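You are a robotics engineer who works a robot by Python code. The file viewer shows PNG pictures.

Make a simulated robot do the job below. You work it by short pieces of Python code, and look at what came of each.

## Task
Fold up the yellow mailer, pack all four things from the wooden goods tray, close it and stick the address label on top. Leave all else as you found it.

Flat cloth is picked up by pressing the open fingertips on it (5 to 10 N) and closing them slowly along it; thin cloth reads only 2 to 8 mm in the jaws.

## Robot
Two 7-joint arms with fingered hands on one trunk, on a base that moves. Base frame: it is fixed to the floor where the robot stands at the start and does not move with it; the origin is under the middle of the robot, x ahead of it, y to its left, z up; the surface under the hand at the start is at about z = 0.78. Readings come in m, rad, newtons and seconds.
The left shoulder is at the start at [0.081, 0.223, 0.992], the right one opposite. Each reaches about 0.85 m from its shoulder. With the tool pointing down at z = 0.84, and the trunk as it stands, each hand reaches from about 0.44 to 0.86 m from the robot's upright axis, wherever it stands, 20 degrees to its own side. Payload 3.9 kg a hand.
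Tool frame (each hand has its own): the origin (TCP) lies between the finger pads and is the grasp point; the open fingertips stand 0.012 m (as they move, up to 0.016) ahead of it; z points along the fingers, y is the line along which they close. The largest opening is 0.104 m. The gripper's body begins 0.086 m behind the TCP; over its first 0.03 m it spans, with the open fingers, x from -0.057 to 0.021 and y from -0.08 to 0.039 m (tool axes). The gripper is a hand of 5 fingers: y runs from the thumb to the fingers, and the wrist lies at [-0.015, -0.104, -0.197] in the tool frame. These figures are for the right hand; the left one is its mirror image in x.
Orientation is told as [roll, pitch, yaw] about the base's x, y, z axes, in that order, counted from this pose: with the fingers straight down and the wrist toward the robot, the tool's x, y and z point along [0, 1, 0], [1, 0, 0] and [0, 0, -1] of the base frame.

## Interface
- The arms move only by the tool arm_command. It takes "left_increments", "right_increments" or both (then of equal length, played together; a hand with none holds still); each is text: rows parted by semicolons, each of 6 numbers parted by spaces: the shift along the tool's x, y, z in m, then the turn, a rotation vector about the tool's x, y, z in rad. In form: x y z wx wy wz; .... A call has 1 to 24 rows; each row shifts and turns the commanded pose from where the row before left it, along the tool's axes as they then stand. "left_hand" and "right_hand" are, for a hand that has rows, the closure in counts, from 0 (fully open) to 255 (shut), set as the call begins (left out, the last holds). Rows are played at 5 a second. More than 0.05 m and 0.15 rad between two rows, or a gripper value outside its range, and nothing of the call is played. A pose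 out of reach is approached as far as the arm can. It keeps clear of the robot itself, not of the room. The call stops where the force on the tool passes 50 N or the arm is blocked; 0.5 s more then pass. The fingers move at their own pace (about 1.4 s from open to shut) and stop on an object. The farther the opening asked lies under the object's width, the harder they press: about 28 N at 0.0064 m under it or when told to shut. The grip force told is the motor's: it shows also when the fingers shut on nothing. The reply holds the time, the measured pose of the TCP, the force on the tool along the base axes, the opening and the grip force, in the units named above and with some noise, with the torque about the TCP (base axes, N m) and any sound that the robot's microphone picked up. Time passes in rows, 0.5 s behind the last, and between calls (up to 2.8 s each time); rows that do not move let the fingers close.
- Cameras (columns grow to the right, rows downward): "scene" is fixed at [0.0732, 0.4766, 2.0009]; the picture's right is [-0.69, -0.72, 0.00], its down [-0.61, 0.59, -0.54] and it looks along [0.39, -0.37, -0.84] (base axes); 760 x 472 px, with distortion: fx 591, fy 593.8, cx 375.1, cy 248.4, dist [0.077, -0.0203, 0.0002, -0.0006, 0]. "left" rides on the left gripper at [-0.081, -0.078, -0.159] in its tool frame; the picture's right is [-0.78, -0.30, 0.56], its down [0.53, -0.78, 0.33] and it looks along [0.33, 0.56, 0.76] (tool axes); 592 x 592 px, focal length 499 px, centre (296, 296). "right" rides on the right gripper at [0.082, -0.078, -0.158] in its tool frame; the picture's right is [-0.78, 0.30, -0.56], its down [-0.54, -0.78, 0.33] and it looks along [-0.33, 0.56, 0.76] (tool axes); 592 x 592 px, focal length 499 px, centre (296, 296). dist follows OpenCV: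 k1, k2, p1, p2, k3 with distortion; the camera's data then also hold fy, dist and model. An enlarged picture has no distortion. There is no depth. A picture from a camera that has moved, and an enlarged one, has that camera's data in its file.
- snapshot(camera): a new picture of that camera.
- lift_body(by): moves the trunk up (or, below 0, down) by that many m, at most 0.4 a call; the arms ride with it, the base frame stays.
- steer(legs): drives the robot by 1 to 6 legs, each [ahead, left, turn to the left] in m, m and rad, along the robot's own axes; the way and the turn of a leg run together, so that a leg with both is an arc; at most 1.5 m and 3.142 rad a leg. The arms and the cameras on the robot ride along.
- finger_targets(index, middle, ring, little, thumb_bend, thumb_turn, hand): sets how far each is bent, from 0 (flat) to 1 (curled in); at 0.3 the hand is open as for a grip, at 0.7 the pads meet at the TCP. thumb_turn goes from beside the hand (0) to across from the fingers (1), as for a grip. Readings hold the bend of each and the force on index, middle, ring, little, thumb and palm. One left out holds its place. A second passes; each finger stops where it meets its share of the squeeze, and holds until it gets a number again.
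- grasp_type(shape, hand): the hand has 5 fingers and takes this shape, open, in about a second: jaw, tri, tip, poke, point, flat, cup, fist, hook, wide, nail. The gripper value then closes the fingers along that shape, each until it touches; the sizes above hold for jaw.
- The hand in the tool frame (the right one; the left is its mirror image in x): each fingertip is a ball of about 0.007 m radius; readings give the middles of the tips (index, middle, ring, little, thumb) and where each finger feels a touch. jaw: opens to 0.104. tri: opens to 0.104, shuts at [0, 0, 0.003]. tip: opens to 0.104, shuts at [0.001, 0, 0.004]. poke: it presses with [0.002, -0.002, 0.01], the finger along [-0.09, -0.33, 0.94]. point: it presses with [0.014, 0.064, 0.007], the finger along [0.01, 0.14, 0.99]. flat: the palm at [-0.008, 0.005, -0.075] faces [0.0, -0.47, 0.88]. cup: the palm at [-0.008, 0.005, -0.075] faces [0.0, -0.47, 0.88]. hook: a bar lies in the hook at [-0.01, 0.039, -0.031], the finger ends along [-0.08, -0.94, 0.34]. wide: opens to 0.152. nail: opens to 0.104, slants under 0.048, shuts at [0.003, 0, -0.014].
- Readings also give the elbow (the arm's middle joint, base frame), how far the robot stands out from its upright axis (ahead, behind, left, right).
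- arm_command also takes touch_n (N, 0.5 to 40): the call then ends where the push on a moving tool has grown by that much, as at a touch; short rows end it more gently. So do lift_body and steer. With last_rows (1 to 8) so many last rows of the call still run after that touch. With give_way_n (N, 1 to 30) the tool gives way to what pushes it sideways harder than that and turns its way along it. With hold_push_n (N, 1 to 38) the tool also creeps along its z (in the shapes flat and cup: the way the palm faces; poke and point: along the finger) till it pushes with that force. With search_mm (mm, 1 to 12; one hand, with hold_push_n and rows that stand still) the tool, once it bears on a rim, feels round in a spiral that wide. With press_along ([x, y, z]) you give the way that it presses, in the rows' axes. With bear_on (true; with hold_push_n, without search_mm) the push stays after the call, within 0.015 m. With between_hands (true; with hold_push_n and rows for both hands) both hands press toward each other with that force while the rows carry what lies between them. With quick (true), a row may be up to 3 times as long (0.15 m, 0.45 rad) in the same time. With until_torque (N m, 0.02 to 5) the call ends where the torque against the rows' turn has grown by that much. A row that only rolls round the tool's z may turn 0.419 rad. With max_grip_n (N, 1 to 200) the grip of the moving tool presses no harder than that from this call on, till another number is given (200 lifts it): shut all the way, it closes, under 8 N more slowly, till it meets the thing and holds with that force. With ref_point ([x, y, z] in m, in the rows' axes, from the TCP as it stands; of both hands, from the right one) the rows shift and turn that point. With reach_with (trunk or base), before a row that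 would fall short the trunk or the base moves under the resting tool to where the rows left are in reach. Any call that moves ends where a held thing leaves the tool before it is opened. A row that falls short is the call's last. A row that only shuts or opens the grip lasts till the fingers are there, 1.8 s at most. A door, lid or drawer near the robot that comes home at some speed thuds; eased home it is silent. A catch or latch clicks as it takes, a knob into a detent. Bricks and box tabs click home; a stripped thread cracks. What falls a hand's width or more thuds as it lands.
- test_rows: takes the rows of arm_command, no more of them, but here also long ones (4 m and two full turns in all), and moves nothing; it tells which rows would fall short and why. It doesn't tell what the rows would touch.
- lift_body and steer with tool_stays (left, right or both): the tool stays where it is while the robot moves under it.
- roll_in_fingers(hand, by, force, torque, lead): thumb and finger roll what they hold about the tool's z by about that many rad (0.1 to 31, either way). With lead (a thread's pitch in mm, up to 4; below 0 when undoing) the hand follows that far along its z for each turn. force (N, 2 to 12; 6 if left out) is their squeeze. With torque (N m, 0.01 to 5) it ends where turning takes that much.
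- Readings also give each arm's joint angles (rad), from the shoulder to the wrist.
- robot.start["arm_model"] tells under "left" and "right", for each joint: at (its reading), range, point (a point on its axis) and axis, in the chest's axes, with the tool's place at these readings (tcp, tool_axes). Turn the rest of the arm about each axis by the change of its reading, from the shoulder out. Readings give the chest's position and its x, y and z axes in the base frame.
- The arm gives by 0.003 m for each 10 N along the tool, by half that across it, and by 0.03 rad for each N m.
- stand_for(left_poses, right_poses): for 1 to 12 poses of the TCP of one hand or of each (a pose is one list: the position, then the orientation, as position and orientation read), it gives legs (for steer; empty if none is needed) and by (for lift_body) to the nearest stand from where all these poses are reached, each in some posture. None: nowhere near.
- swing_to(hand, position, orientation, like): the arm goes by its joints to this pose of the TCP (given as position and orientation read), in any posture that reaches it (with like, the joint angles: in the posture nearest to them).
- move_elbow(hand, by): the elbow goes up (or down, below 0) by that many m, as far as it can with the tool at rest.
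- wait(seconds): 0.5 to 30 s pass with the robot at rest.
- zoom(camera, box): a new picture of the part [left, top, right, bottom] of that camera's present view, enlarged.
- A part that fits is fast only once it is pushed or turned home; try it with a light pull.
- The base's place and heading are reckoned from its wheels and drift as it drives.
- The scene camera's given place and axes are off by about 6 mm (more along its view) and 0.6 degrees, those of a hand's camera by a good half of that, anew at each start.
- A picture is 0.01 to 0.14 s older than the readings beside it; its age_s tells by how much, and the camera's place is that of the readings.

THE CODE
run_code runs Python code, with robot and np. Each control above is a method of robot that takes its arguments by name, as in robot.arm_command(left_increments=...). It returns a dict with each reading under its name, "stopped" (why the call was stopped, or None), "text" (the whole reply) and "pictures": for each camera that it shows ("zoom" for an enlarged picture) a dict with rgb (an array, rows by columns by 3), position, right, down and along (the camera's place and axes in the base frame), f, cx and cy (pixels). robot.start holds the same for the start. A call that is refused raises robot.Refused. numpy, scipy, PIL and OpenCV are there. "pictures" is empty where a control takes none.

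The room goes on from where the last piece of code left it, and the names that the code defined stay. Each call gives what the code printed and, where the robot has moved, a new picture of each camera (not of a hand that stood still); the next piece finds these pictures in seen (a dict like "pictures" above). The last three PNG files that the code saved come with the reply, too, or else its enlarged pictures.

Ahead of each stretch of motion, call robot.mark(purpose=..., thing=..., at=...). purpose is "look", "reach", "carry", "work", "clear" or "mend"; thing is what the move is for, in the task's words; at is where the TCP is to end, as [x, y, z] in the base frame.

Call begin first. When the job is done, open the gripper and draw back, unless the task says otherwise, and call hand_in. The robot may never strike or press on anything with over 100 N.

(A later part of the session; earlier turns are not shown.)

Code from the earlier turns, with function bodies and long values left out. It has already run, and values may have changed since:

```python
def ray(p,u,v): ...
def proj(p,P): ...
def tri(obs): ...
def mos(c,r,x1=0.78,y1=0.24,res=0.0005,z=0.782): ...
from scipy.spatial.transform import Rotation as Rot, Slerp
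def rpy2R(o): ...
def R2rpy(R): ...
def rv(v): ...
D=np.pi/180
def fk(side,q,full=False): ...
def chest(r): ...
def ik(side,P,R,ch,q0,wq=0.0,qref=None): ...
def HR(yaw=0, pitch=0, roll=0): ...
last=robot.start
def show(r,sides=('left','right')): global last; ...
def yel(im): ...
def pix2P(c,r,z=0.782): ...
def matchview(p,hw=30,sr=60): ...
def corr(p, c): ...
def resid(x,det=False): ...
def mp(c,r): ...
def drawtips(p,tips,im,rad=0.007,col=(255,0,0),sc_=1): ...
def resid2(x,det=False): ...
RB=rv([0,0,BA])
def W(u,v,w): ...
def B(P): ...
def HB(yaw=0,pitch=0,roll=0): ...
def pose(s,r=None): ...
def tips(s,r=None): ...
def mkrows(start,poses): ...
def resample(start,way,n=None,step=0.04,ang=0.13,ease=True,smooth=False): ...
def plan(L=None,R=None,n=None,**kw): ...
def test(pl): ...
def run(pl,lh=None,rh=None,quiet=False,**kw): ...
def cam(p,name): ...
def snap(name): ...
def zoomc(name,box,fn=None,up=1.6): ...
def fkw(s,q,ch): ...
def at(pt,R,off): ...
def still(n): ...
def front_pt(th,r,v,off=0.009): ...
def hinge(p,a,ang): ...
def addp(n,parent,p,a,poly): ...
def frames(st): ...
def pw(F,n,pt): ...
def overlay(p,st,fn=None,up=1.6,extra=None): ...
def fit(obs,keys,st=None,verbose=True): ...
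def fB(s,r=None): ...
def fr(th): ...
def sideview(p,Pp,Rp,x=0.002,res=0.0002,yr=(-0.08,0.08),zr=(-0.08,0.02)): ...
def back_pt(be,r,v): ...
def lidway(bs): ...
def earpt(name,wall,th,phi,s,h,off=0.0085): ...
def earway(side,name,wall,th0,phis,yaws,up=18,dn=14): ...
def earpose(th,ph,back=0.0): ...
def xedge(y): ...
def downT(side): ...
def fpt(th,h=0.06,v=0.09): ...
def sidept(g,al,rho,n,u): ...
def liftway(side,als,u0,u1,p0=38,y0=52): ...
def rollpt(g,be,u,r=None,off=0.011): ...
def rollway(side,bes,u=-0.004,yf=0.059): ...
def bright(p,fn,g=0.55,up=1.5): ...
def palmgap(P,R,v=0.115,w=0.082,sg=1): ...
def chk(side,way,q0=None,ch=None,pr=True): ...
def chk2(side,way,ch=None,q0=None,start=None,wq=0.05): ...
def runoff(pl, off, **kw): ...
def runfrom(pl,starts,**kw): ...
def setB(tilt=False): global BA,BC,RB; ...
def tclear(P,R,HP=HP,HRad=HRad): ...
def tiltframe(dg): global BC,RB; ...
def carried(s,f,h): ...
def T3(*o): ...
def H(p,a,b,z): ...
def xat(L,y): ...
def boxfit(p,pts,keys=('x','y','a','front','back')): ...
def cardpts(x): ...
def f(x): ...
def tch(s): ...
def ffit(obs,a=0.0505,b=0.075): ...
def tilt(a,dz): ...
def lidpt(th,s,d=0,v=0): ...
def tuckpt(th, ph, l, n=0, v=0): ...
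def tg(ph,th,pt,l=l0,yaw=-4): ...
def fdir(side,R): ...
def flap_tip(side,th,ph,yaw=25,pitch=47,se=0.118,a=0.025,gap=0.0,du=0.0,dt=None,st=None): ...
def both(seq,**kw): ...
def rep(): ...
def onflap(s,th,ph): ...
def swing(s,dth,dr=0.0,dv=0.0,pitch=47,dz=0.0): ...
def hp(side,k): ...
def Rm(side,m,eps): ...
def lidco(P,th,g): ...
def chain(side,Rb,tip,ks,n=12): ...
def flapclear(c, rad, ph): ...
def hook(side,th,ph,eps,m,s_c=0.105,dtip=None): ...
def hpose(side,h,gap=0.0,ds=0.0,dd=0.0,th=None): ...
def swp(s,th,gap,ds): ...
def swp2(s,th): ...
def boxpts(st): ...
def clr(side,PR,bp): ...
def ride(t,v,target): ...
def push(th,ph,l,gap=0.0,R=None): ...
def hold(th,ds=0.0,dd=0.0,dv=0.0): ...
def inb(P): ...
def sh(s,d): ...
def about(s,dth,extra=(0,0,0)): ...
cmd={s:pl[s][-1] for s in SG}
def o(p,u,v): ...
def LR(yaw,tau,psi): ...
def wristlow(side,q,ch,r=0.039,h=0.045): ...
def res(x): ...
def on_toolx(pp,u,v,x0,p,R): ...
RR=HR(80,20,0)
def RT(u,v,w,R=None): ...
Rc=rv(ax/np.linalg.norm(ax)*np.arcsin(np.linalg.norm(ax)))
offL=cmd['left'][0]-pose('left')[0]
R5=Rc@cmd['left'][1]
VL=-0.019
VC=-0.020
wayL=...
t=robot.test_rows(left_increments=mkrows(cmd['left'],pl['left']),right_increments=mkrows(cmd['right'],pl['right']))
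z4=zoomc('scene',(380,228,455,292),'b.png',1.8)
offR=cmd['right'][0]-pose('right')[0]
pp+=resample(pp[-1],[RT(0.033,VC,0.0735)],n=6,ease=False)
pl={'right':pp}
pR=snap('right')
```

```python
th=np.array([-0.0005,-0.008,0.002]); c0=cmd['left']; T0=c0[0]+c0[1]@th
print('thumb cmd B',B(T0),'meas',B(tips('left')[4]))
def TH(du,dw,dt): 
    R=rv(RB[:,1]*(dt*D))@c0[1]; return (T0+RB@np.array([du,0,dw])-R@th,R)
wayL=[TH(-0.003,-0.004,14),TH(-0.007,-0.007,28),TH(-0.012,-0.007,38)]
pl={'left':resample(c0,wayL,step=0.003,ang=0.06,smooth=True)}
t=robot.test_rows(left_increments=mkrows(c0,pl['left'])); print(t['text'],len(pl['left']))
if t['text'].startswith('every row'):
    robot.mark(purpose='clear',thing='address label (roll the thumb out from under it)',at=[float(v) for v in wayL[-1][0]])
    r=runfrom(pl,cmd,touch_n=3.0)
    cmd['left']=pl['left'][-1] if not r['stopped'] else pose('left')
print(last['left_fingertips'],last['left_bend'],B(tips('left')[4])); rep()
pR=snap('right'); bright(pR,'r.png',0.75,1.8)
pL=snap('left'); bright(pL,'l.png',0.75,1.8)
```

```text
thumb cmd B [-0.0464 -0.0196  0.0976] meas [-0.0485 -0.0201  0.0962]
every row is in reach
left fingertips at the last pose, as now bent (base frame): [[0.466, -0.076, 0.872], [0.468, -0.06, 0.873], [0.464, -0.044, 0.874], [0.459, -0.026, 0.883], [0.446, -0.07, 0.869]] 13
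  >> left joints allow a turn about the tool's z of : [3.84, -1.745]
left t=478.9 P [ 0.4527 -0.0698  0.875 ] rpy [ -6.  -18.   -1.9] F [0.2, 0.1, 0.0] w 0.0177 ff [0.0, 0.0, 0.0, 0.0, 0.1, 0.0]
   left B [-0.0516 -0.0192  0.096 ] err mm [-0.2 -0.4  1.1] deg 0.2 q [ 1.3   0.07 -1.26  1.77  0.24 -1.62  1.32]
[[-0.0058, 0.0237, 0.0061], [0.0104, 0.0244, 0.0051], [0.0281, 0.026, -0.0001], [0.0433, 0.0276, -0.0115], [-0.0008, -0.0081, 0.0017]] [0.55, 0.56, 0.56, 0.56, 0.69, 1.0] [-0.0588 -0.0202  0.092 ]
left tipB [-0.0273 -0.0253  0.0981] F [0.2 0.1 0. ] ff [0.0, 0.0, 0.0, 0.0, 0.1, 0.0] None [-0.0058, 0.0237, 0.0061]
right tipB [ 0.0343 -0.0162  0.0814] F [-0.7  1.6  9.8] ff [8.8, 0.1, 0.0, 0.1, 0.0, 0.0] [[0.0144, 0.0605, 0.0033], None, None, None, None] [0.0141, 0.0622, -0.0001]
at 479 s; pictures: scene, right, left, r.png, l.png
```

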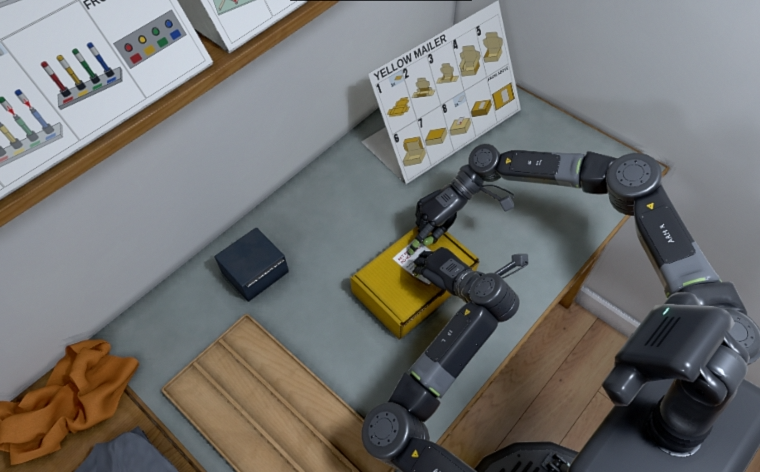

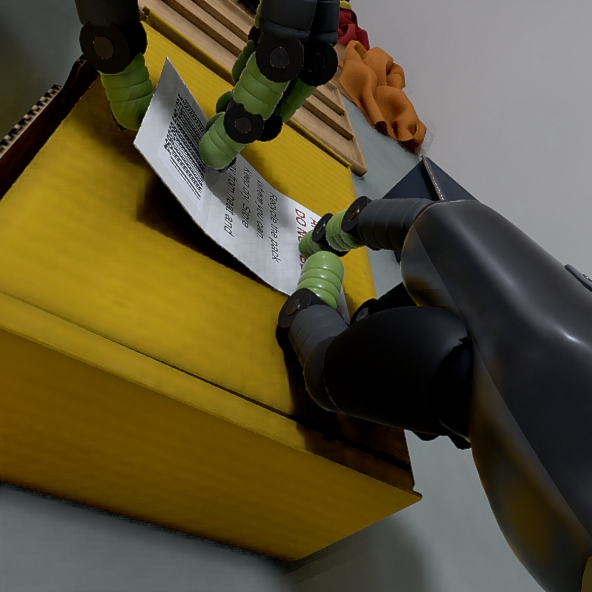

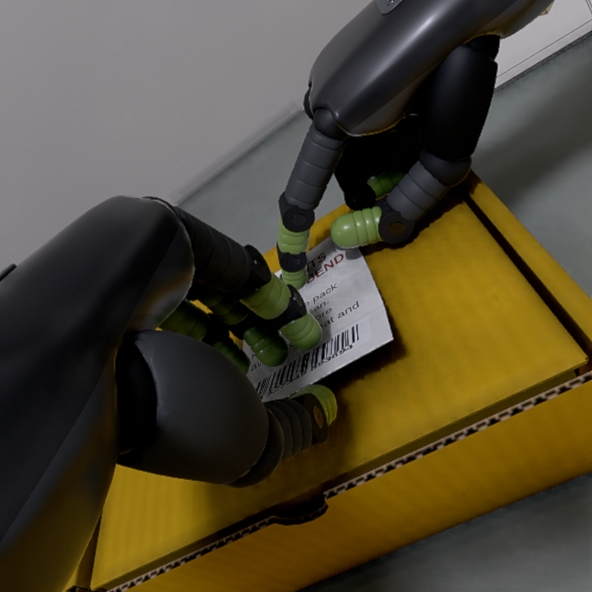

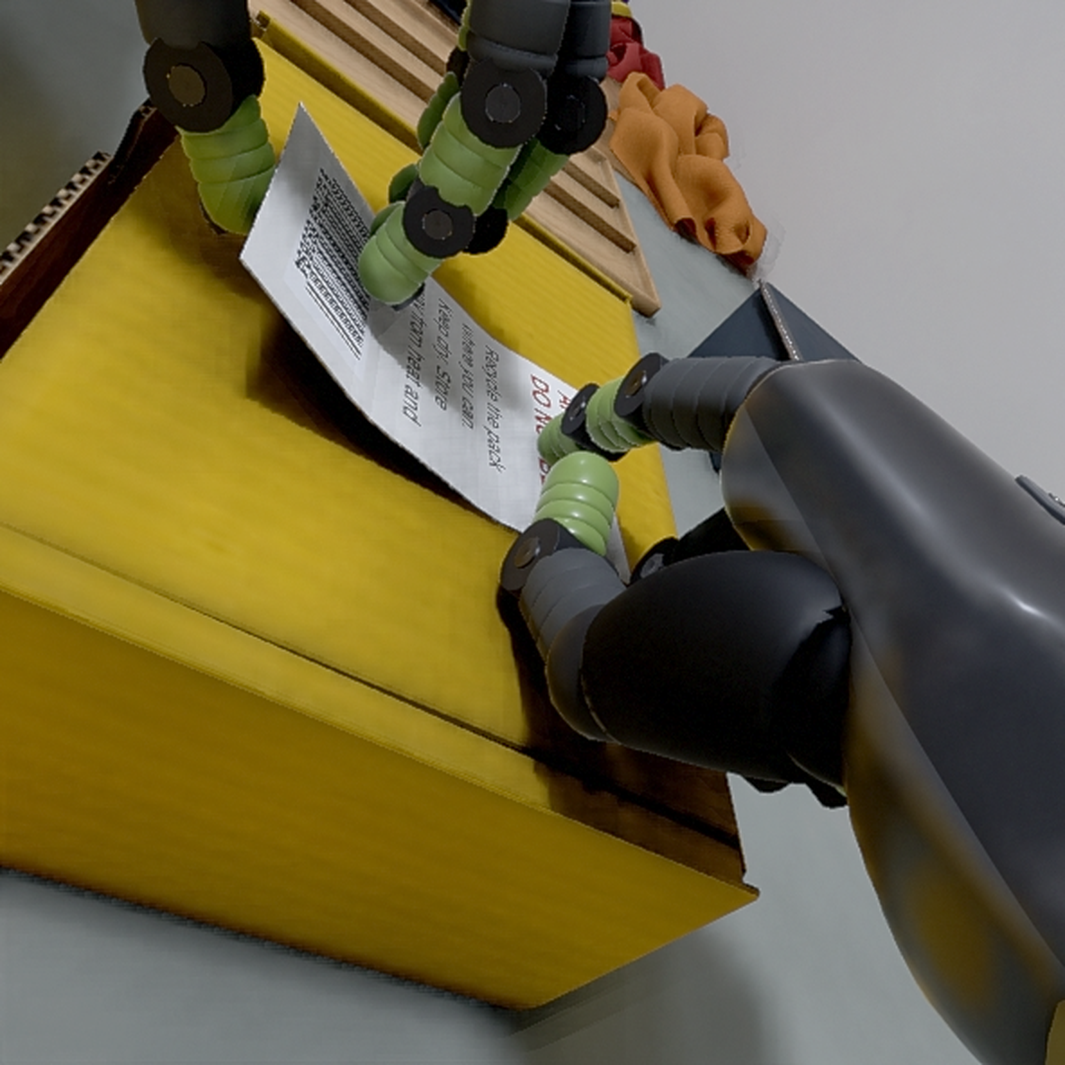

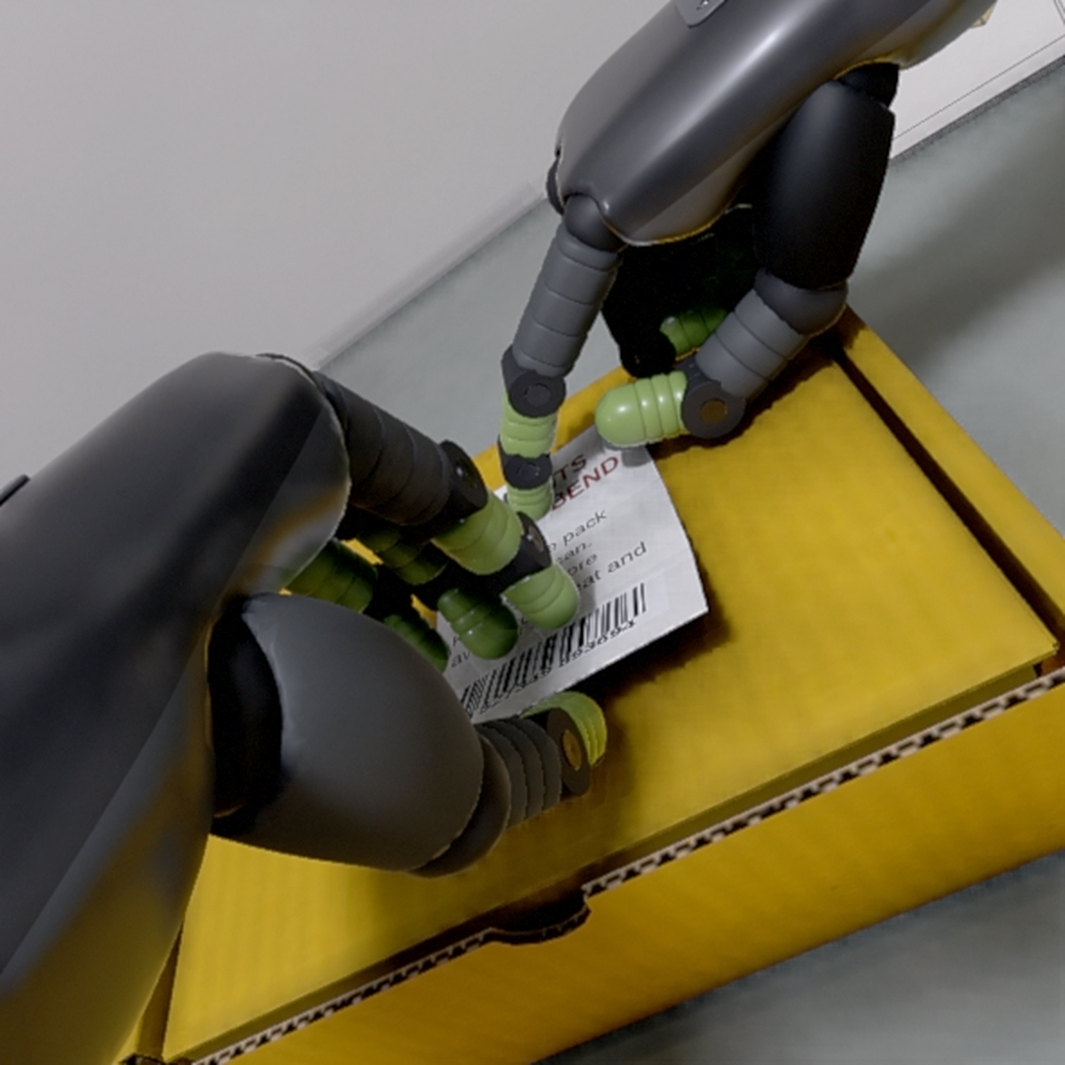

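```python
c0=cmd['left']
wayL=[(c0[0]+RB@np.array([-0.016,0,0.002]),c0[1]),(c0[0]+RB@np.array([-0.036,0.003,0.022]),c0[1])]
pl={'left':resample(c0,wayL,step=0.006,smooth=True)}
robot.mark(purpose='clear',thing='address label',at=[float(v) for v in wayL[-1][0]])
r=runfrom(pl,cmd,touch_n=2.5)
cmd['left']=pl['left'][-1] if not r['stopped'] else pose('left')
rep()
pR=snap('right'); bright(pR,'r.png',0.75,1.8)
pL=snap('left'); bright(pL,'l.png',0.75,1.8)
z4=zoomc('scene',(380,228,455,292),'b.png',1.8)
```

```text
>> left joints allow a turn about the tool's z of : [4.189, -0.349]
left t=481.6 P [ 0.4158 -0.0635  0.8948] rpy [ -6.  -18.   -1.9] F [0.1, -0.3, -1.1] w 0.0192 ff [0.0, 0.0, 0.0, 0.1, 0.1, 0.0]
   left B [-0.0887 -0.0145  0.1158] err mm [-1.3  1.3 -1.1] deg 0.2 q [ 1.3   0.07 -1.24  1.9   0.25 -1.76  1.33]
left tipB [-0.0632 -0.0205  0.1203] F [ 0.1 -0.3 -1.1] ff [0.0, 0.0, 0.0, 0.1, 0.1, 0.0] None [-0.0059, 0.0256, 0.0042]
right tipB [ 0.0343 -0.0156  0.0811] F [-0.6  1.8  7.8] ff [8.4, 0.1, 0.1, 0.1, 0.0, 0.0] [[0.0131, 0.0609, 0.0028], None, None, None, None] [0.014, 0.0627, -0.0001]
at 482 s; pictures: scene, left, r.png, l.png, b.png
```

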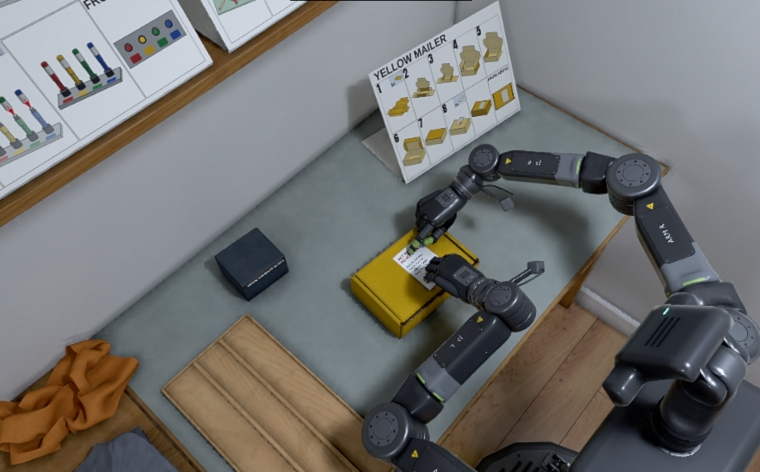

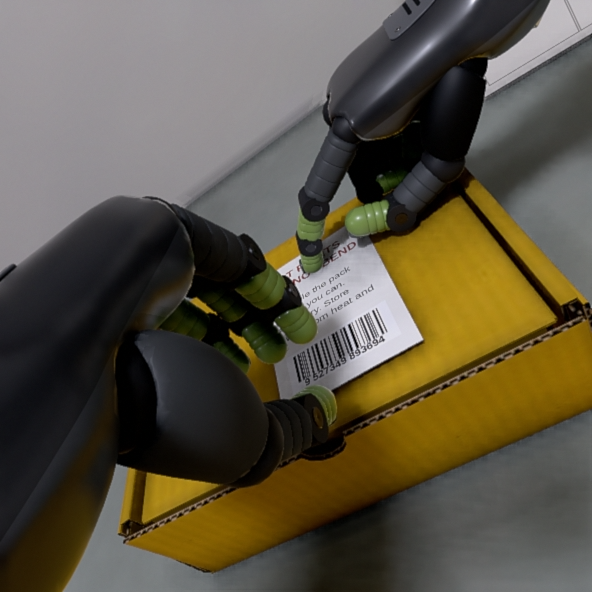

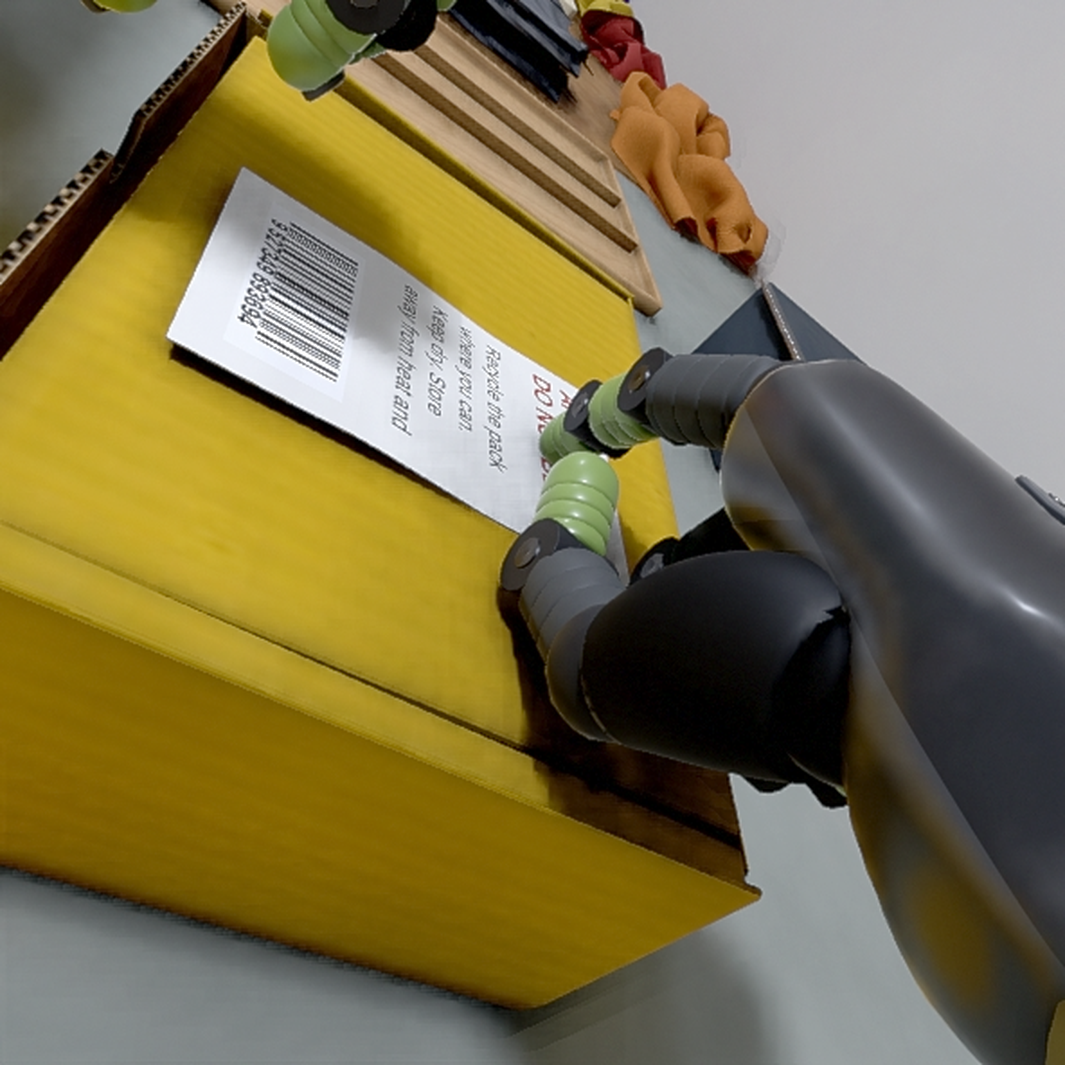

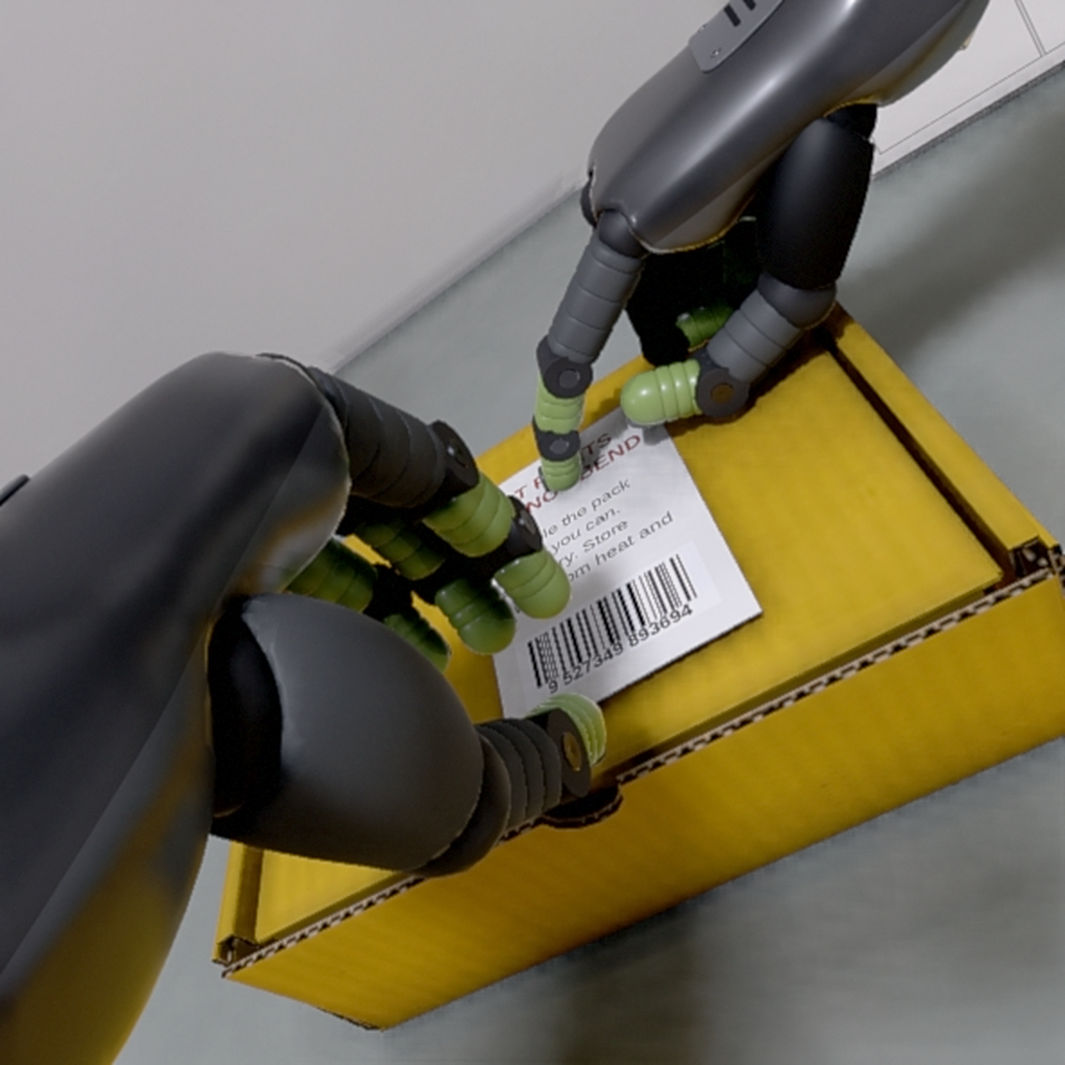

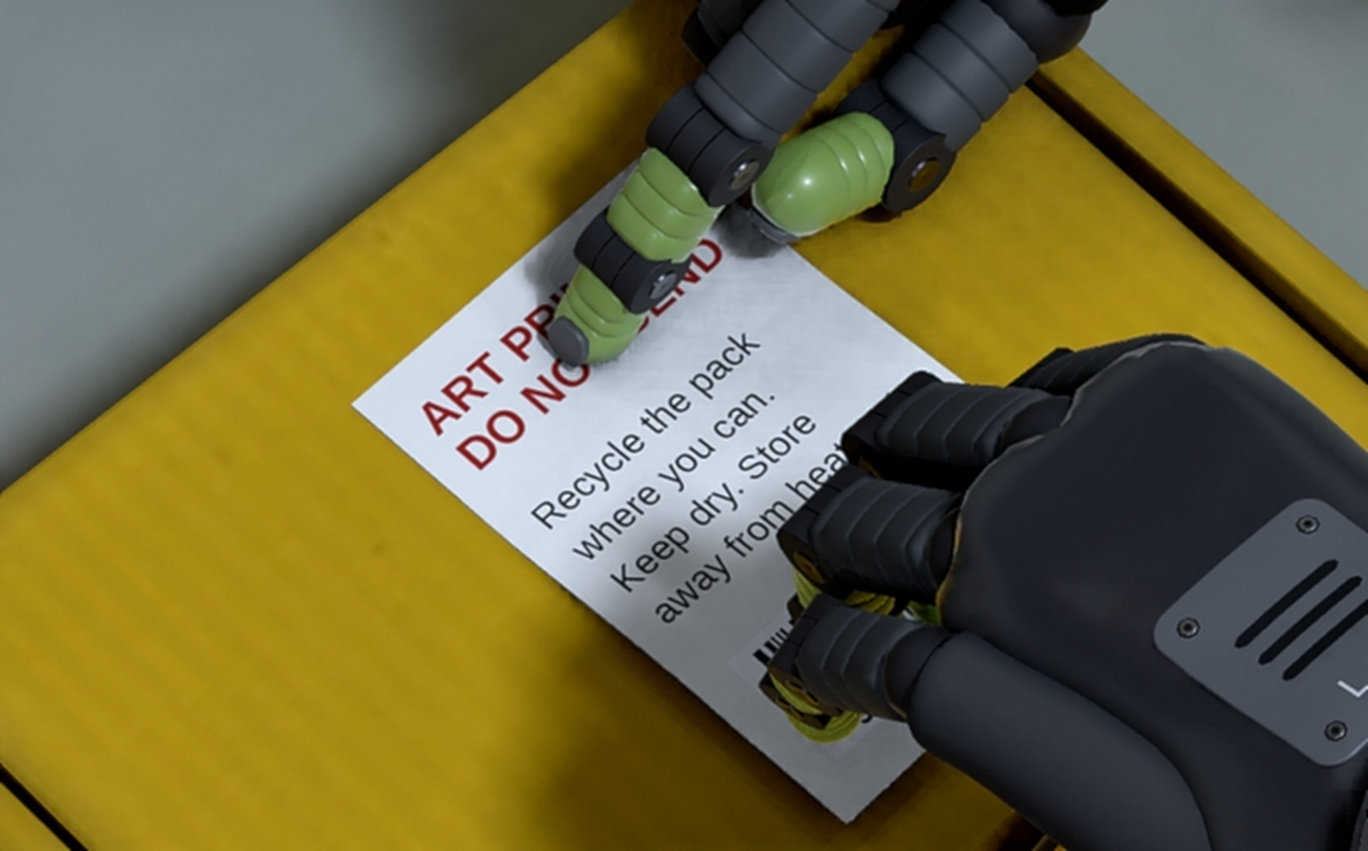

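```python
RR=HR(80,14,0); tipR=np.array([0.0138,0.062,0.0]); offR=np.array([-0.0005,0.0,0.001])
c0=cmd['left']
RLf=HB(-8,30,0)
wayL=[(W(-0.11,0.02,0.145),Slerp([0,1],Rot.from_matrix([c0[1],RLf]))(0.4).as_matrix()),(W(-0.125,0.11,0.165),RLf)]
cr=cmd['right']
wayR=[(cr[0]+[0,0,0.016],cr[1]),RT(0.015,VC,0.098,HR(80,17,0)),RT(-0.004,VC,0.090)]
pl={'left':resample(c0,wayL,step=0.02,smooth=True)}
pl['right']=resample(cr,wayR,n=len(pl['left']),step=0.01,smooth=True)
t=robot.test_rows(left_increments=mkrows(c0,pl['left']),right_increments=mkrows(cr,pl['right'])); print(t['text'],len(pl['left']))
if t['text'].startswith('every row'):
    robot.mark(purpose='reach',thing='address label (its middle; left hand draws away)',at=[float(v) for v in wayR[-1][0]])
    r=runfrom(pl,cmd,lh=120)
    for s in pl: cmd[s]=pl[s][-1]
    rep()
    robot.mark(purpose='work',thing='address label (press its middle on)',at=[float(v) for v in RT(-0.004,VC,0.079)[0]])
    pl={'right':resample(cmd['right'],[RT(-0.004,VC,0.0725)],n=7,ease=False)}; pl['right']+=[pl['right'][-1]]*3
    r=runfrom(pl,cmd,touch_n=11.0)
    cmd['right']=pl['right'][-1] if not r['stopped'] else (pose('right')[0]-[0,0,0.004],RR)
rep()
pR=snap('right'); bright(pR,'r.png',0.75,1.8)
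pL=snap('left'); bright(pL,'l.png',0.75,1.8)
```

```text
every row is in reach
left fingertips at the last pose, as now bent (base frame): [[0.407, 0.052, 0.953], [0.41, 0.068, 0.953], [0.412, 0.086, 0.957], [0.41, 0.101, 0.968], [0.378, 0.063, 0.938]]
right fingertips at the last pose, as now bent (base frame): [[0.5, -0.072, 0.87], [0.51, -0.157, 0.909], [0.524, -0.163, 0.913], [0.535, -0.166, 0.917], [0.49, -0.108, 0.887]] 9
  >> left joints allow a turn about the tool's z of : [4.538, -0.349]
  >> right joints allow a turn about the tool's z of : [0.698, -5.236]
left t=483.9 P [0.3828 0.0645 0.9448] rpy [  0.2 -30.1 -10.7] F [0.1, 0.2, -0.1] w 0.0545 ff [0.1, 0.0, 0.0, 0.0, 0.1, 0.0]
right t=483.9 P [ 0.5028 -0.1341  0.8547] rpy [  0.1 -13.8  79.9] F [0.2, 0.3, -0.6] w 0.0962 ff [0.0, 0.1, 0.1, 0.1, 0.0, 0.1]
   left B [-0.1275  0.1118  0.1658] err mm [-2.4  1.9  0.8] deg 0.2 q [ 1.32  0.49 -1.18  2.38  0.25 -1.72  1.22]
   right B [ 0.0014 -0.0811  0.0757] err mm [-0.   0.4 -0.3] deg 0.3 q [ 1.98  0.75 -2.15  1.33 -0.34  0.84  1.74]
left tipB [-0.0974  0.101   0.179 ] F [ 0.1  0.2 -0.1] ff [0.1, 0.0, 0.0, 0.0, 0.1, 0.0] None [-0.0065, 0.0337, 0.0043]
right tipB [-0.0044 -0.0201  0.0906] F [ 0.2  0.3 -0.6] ff [0.0, 0.1, 0.1, 0.1, 0.0, 0.1] None [0.0138, 0.0616, -0.0003]
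  >> right joints allow a turn about the tool's z of : [0.698, -5.236]
right t=486.1 P [ 0.5039 -0.1359  0.8416] rpy [  0.3 -14.8  79.8] F [0.5, -2.3, 6.4] w 0.0 ff [7.4, 0.0, 0.1, 0.0, 0.1, 0.1]
   right B [ 0.0026 -0.0829  0.0626] err mm [ 1.1 -1.4  4.1] deg 0.8 q [ 1.94  0.76 -2.13  1.31 -0.32  0.84  1.7 ]
left tipB [-0.0978  0.1006  0.1792] F [ 0.2 -0.5 -0.2] ff [0.1, 0.0, 0.0, 0.0, 0.0, 0.1] None [-0.0065, 0.0337, 0.0043]
right tipB [-0.003  -0.0196  0.0792] F [-0.4 -2.6  6.9] ff [7.4, 0.0, 0.1, 0.0, 0.1, 0.1] [[0.0137, 0.063, 0.0036], None, None, None, None] [0.0139, 0.0641, -0.0002]
at 486 s; pictures: scene, right, left, r.png, l.png
```

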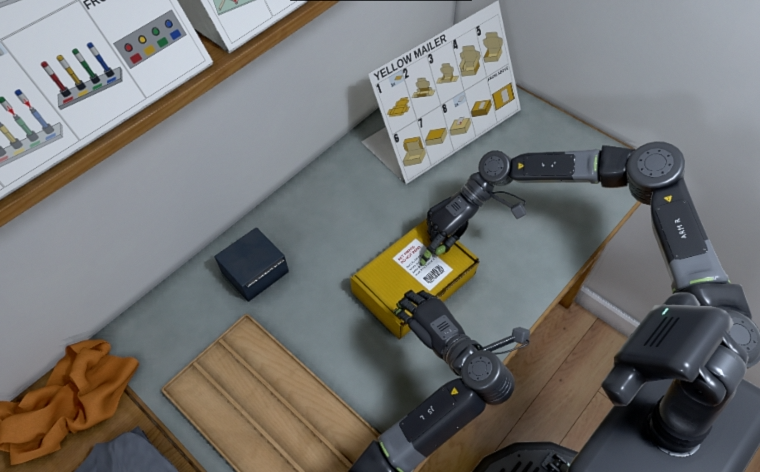

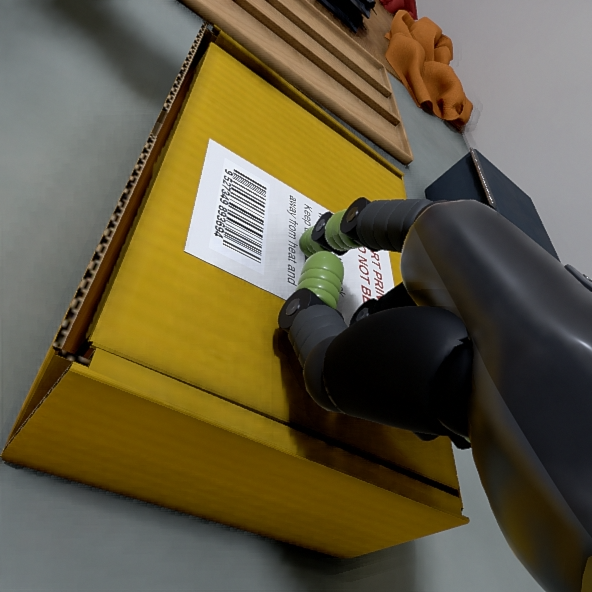

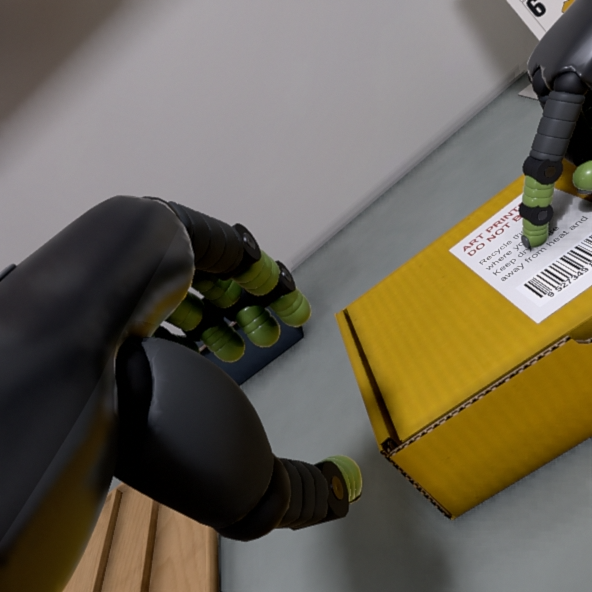

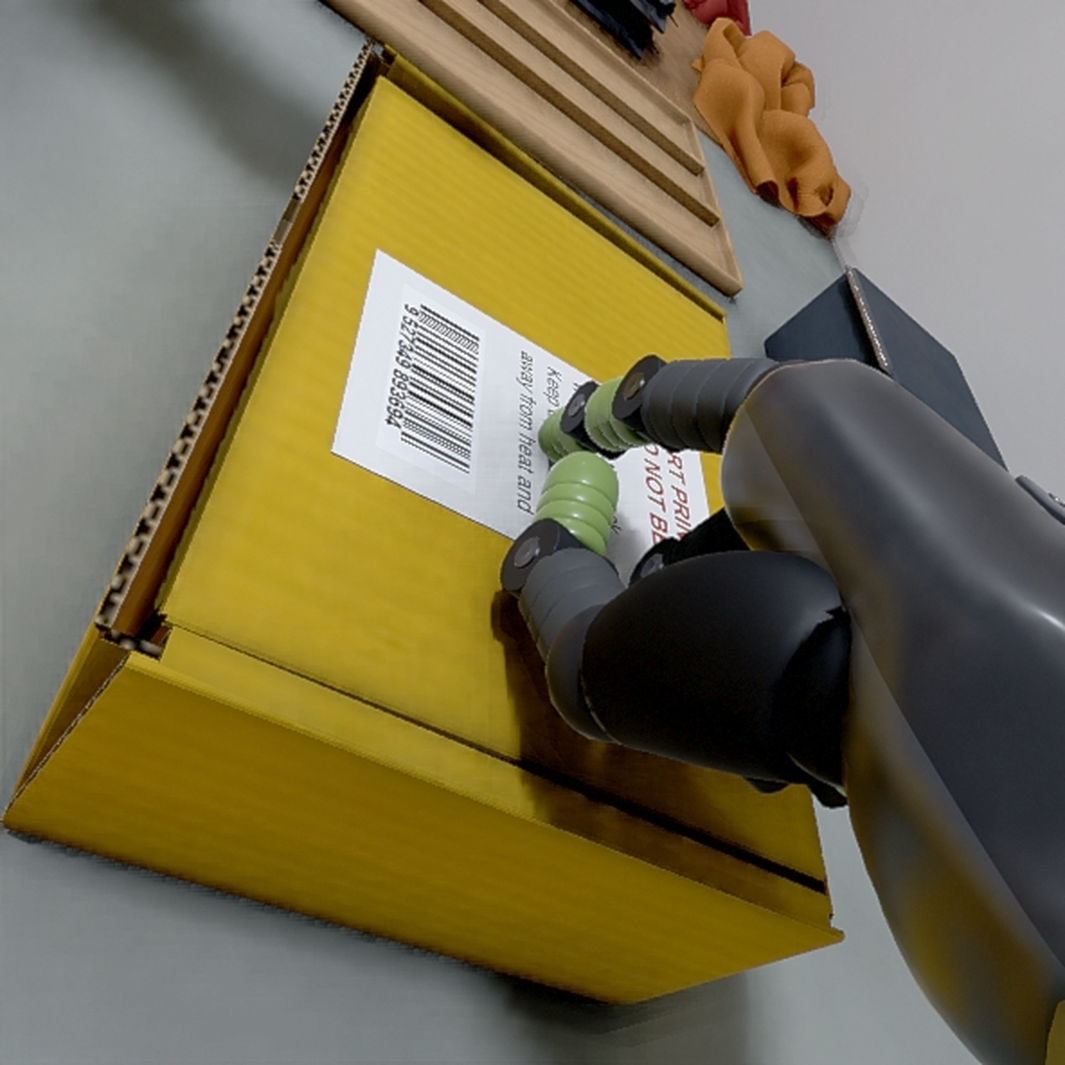

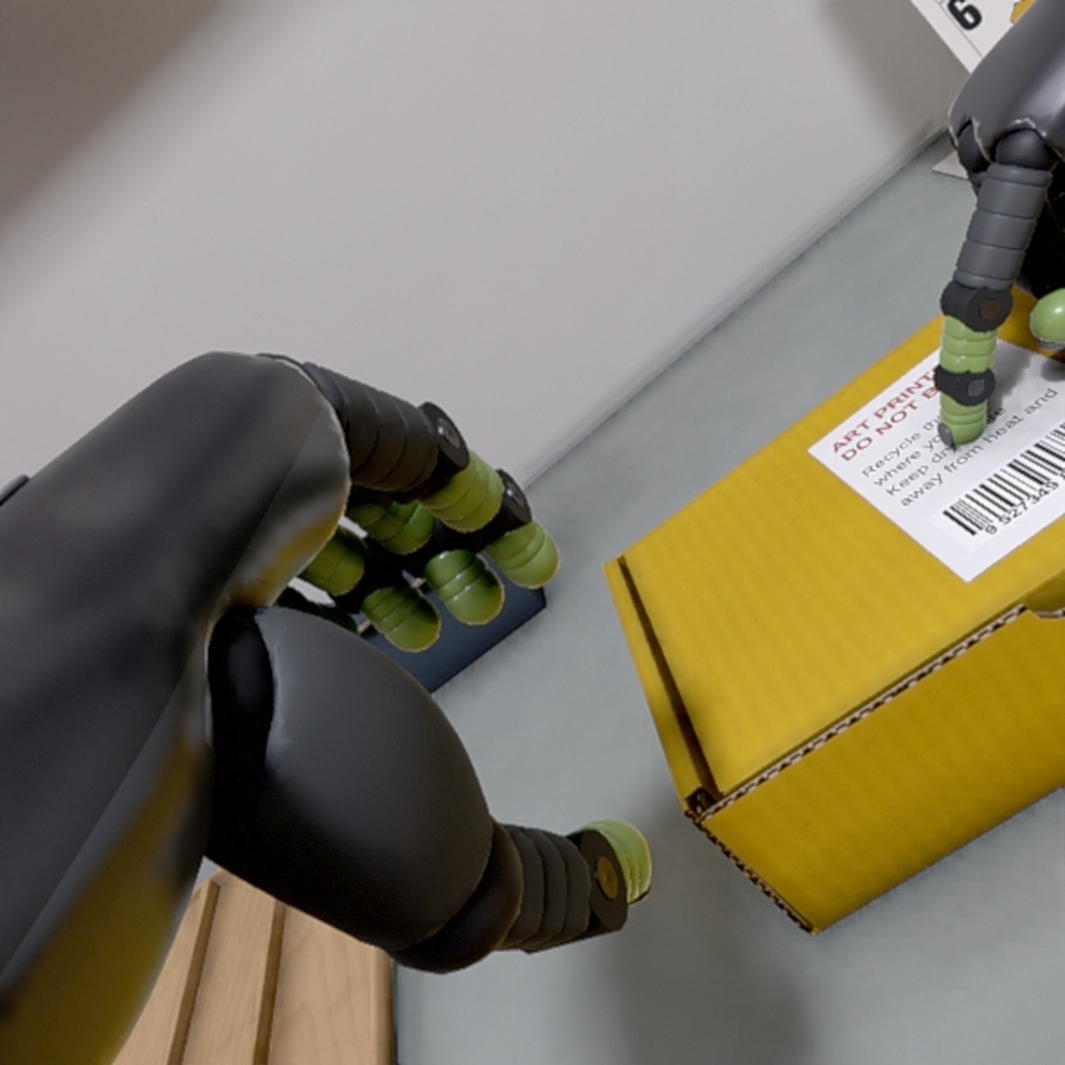

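```python
cr=cmd['right']
wayR=[RT(-0.004,VC,0.087),RT(-0.023,VC,0.094),RT(-0.042,VC,0.087)]
pl={'right':resample(cr,wayR,step=0.011,smooth=True,ease=False)}
pl['right']+=resample(pl['right'][-1],[RT(-0.042,VC,0.0705)],n=7,ease=False); pl['right']+=[pl['right'][-1]]*4
robot.mark(purpose='work',thing='address label (press its near end on)',at=[float(v) for v in RT(-0.042,VC,0.078)[0]])
r=runfrom(pl,cmd,touch_n=11.0)
cmd['right']=pl['right'][-1] if not r['stopped'] else (pose('right')[0]-[0,0,0.004],RR)
rep()
pR=snap('right'); bright(pR,'r.png',0.75,1.8)
pL=snap('left'); bright(pL,'l.png',0.75,1.8)
```

```text
>> right joints allow a turn about the tool's z of : [0.524, -5.411]
right t=491.0 P [ 0.466  -0.1342  0.8402] rpy [  0.2 -15.1  79.8] F [-0.3, -2.9, 9.6] w 0.0 ff [9.5, 0.0, 0.2, 0.0, 0.1, 0.0]
   right B [-0.0353 -0.0829  0.0612] err mm [ 1.1 -1.5  4.7] deg 1.1 q [ 1.98  0.85 -2.16  1.51 -0.37  0.74  1.74]
left tipB [-0.0979  0.1008  0.1792] F [ 0.1 -0.3  0. ] ff [0.0, 0.0, 0.0, 0.0, 0.0, 0.0] None [-0.0065, 0.0337, 0.0043]
right tipB [-0.0413 -0.0196  0.079 ] F [-0.  -2.2  8.5] ff [9.5, 0.0, 0.2, 0.0, 0.1, 0.0] [[0.0136, 0.0629, 0.0031], None, None, None, None] [0.0143, 0.0644, -0.0011]
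at 491 s; pictures: scene, right, r.png, l.png
```

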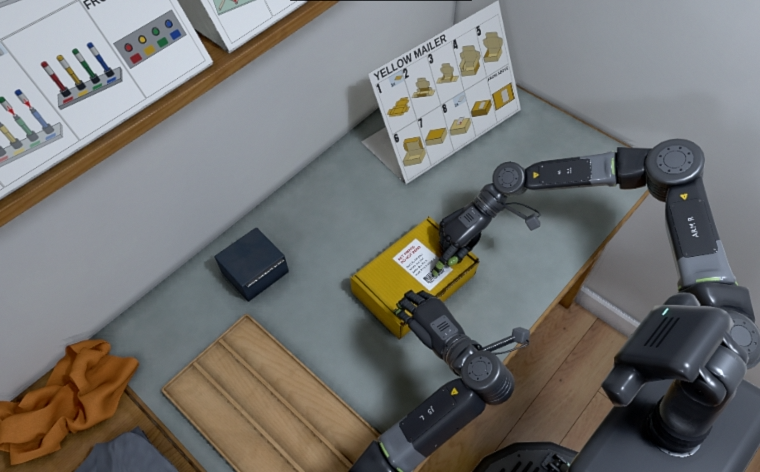

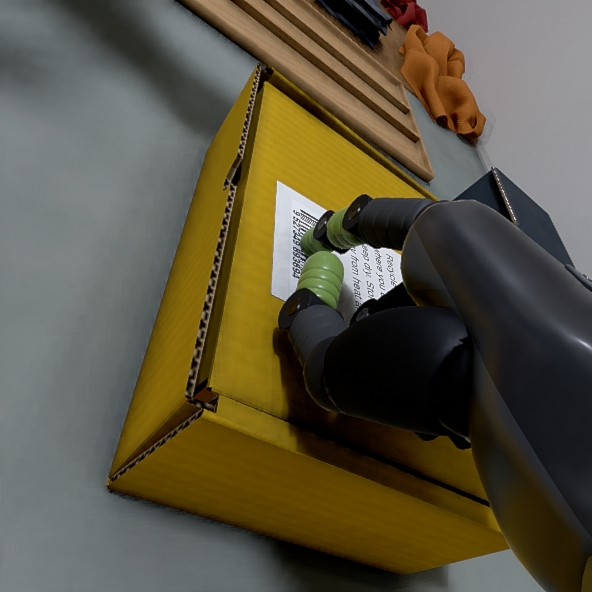

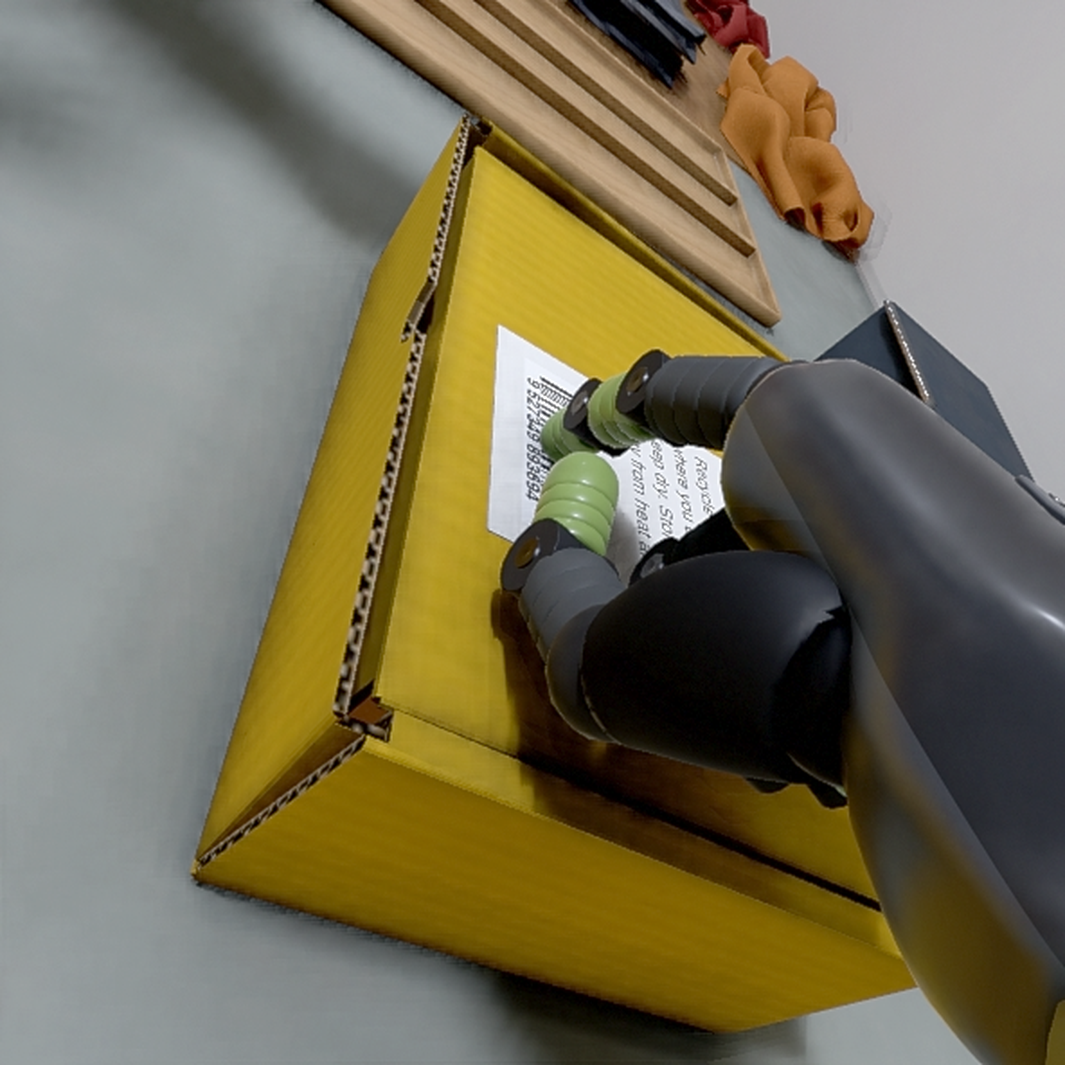

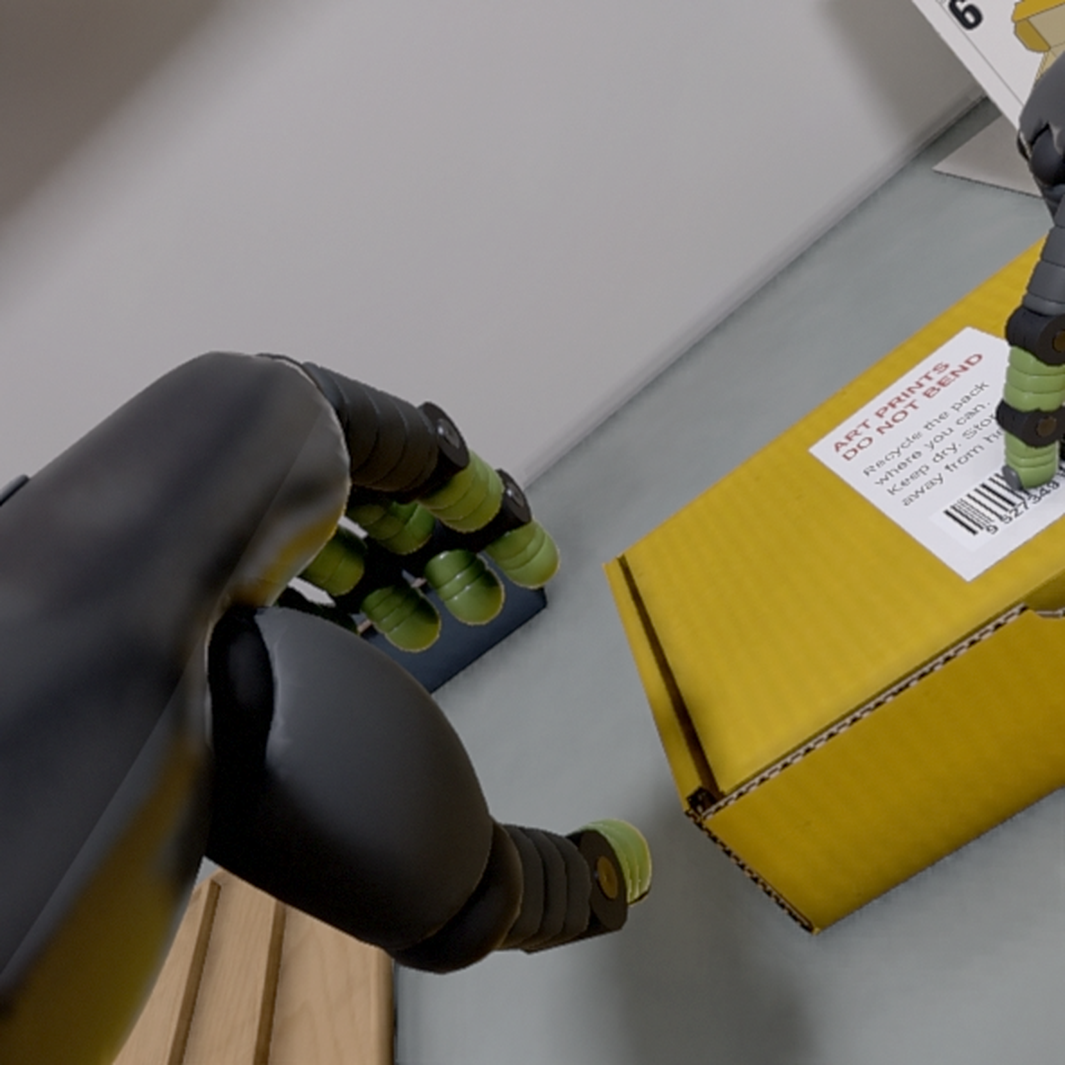

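```python
zl=zoomc('left',(435,170,592,330),'a.png',1.8)
zr=zoomc('right',(240,160,400,320),'c.png',1.8)
z4=zoomc('scene',(380,228,460,298),'b.png',1.8)
```

```text
at 491 s; pictures: a.png, c.png, b.png
```

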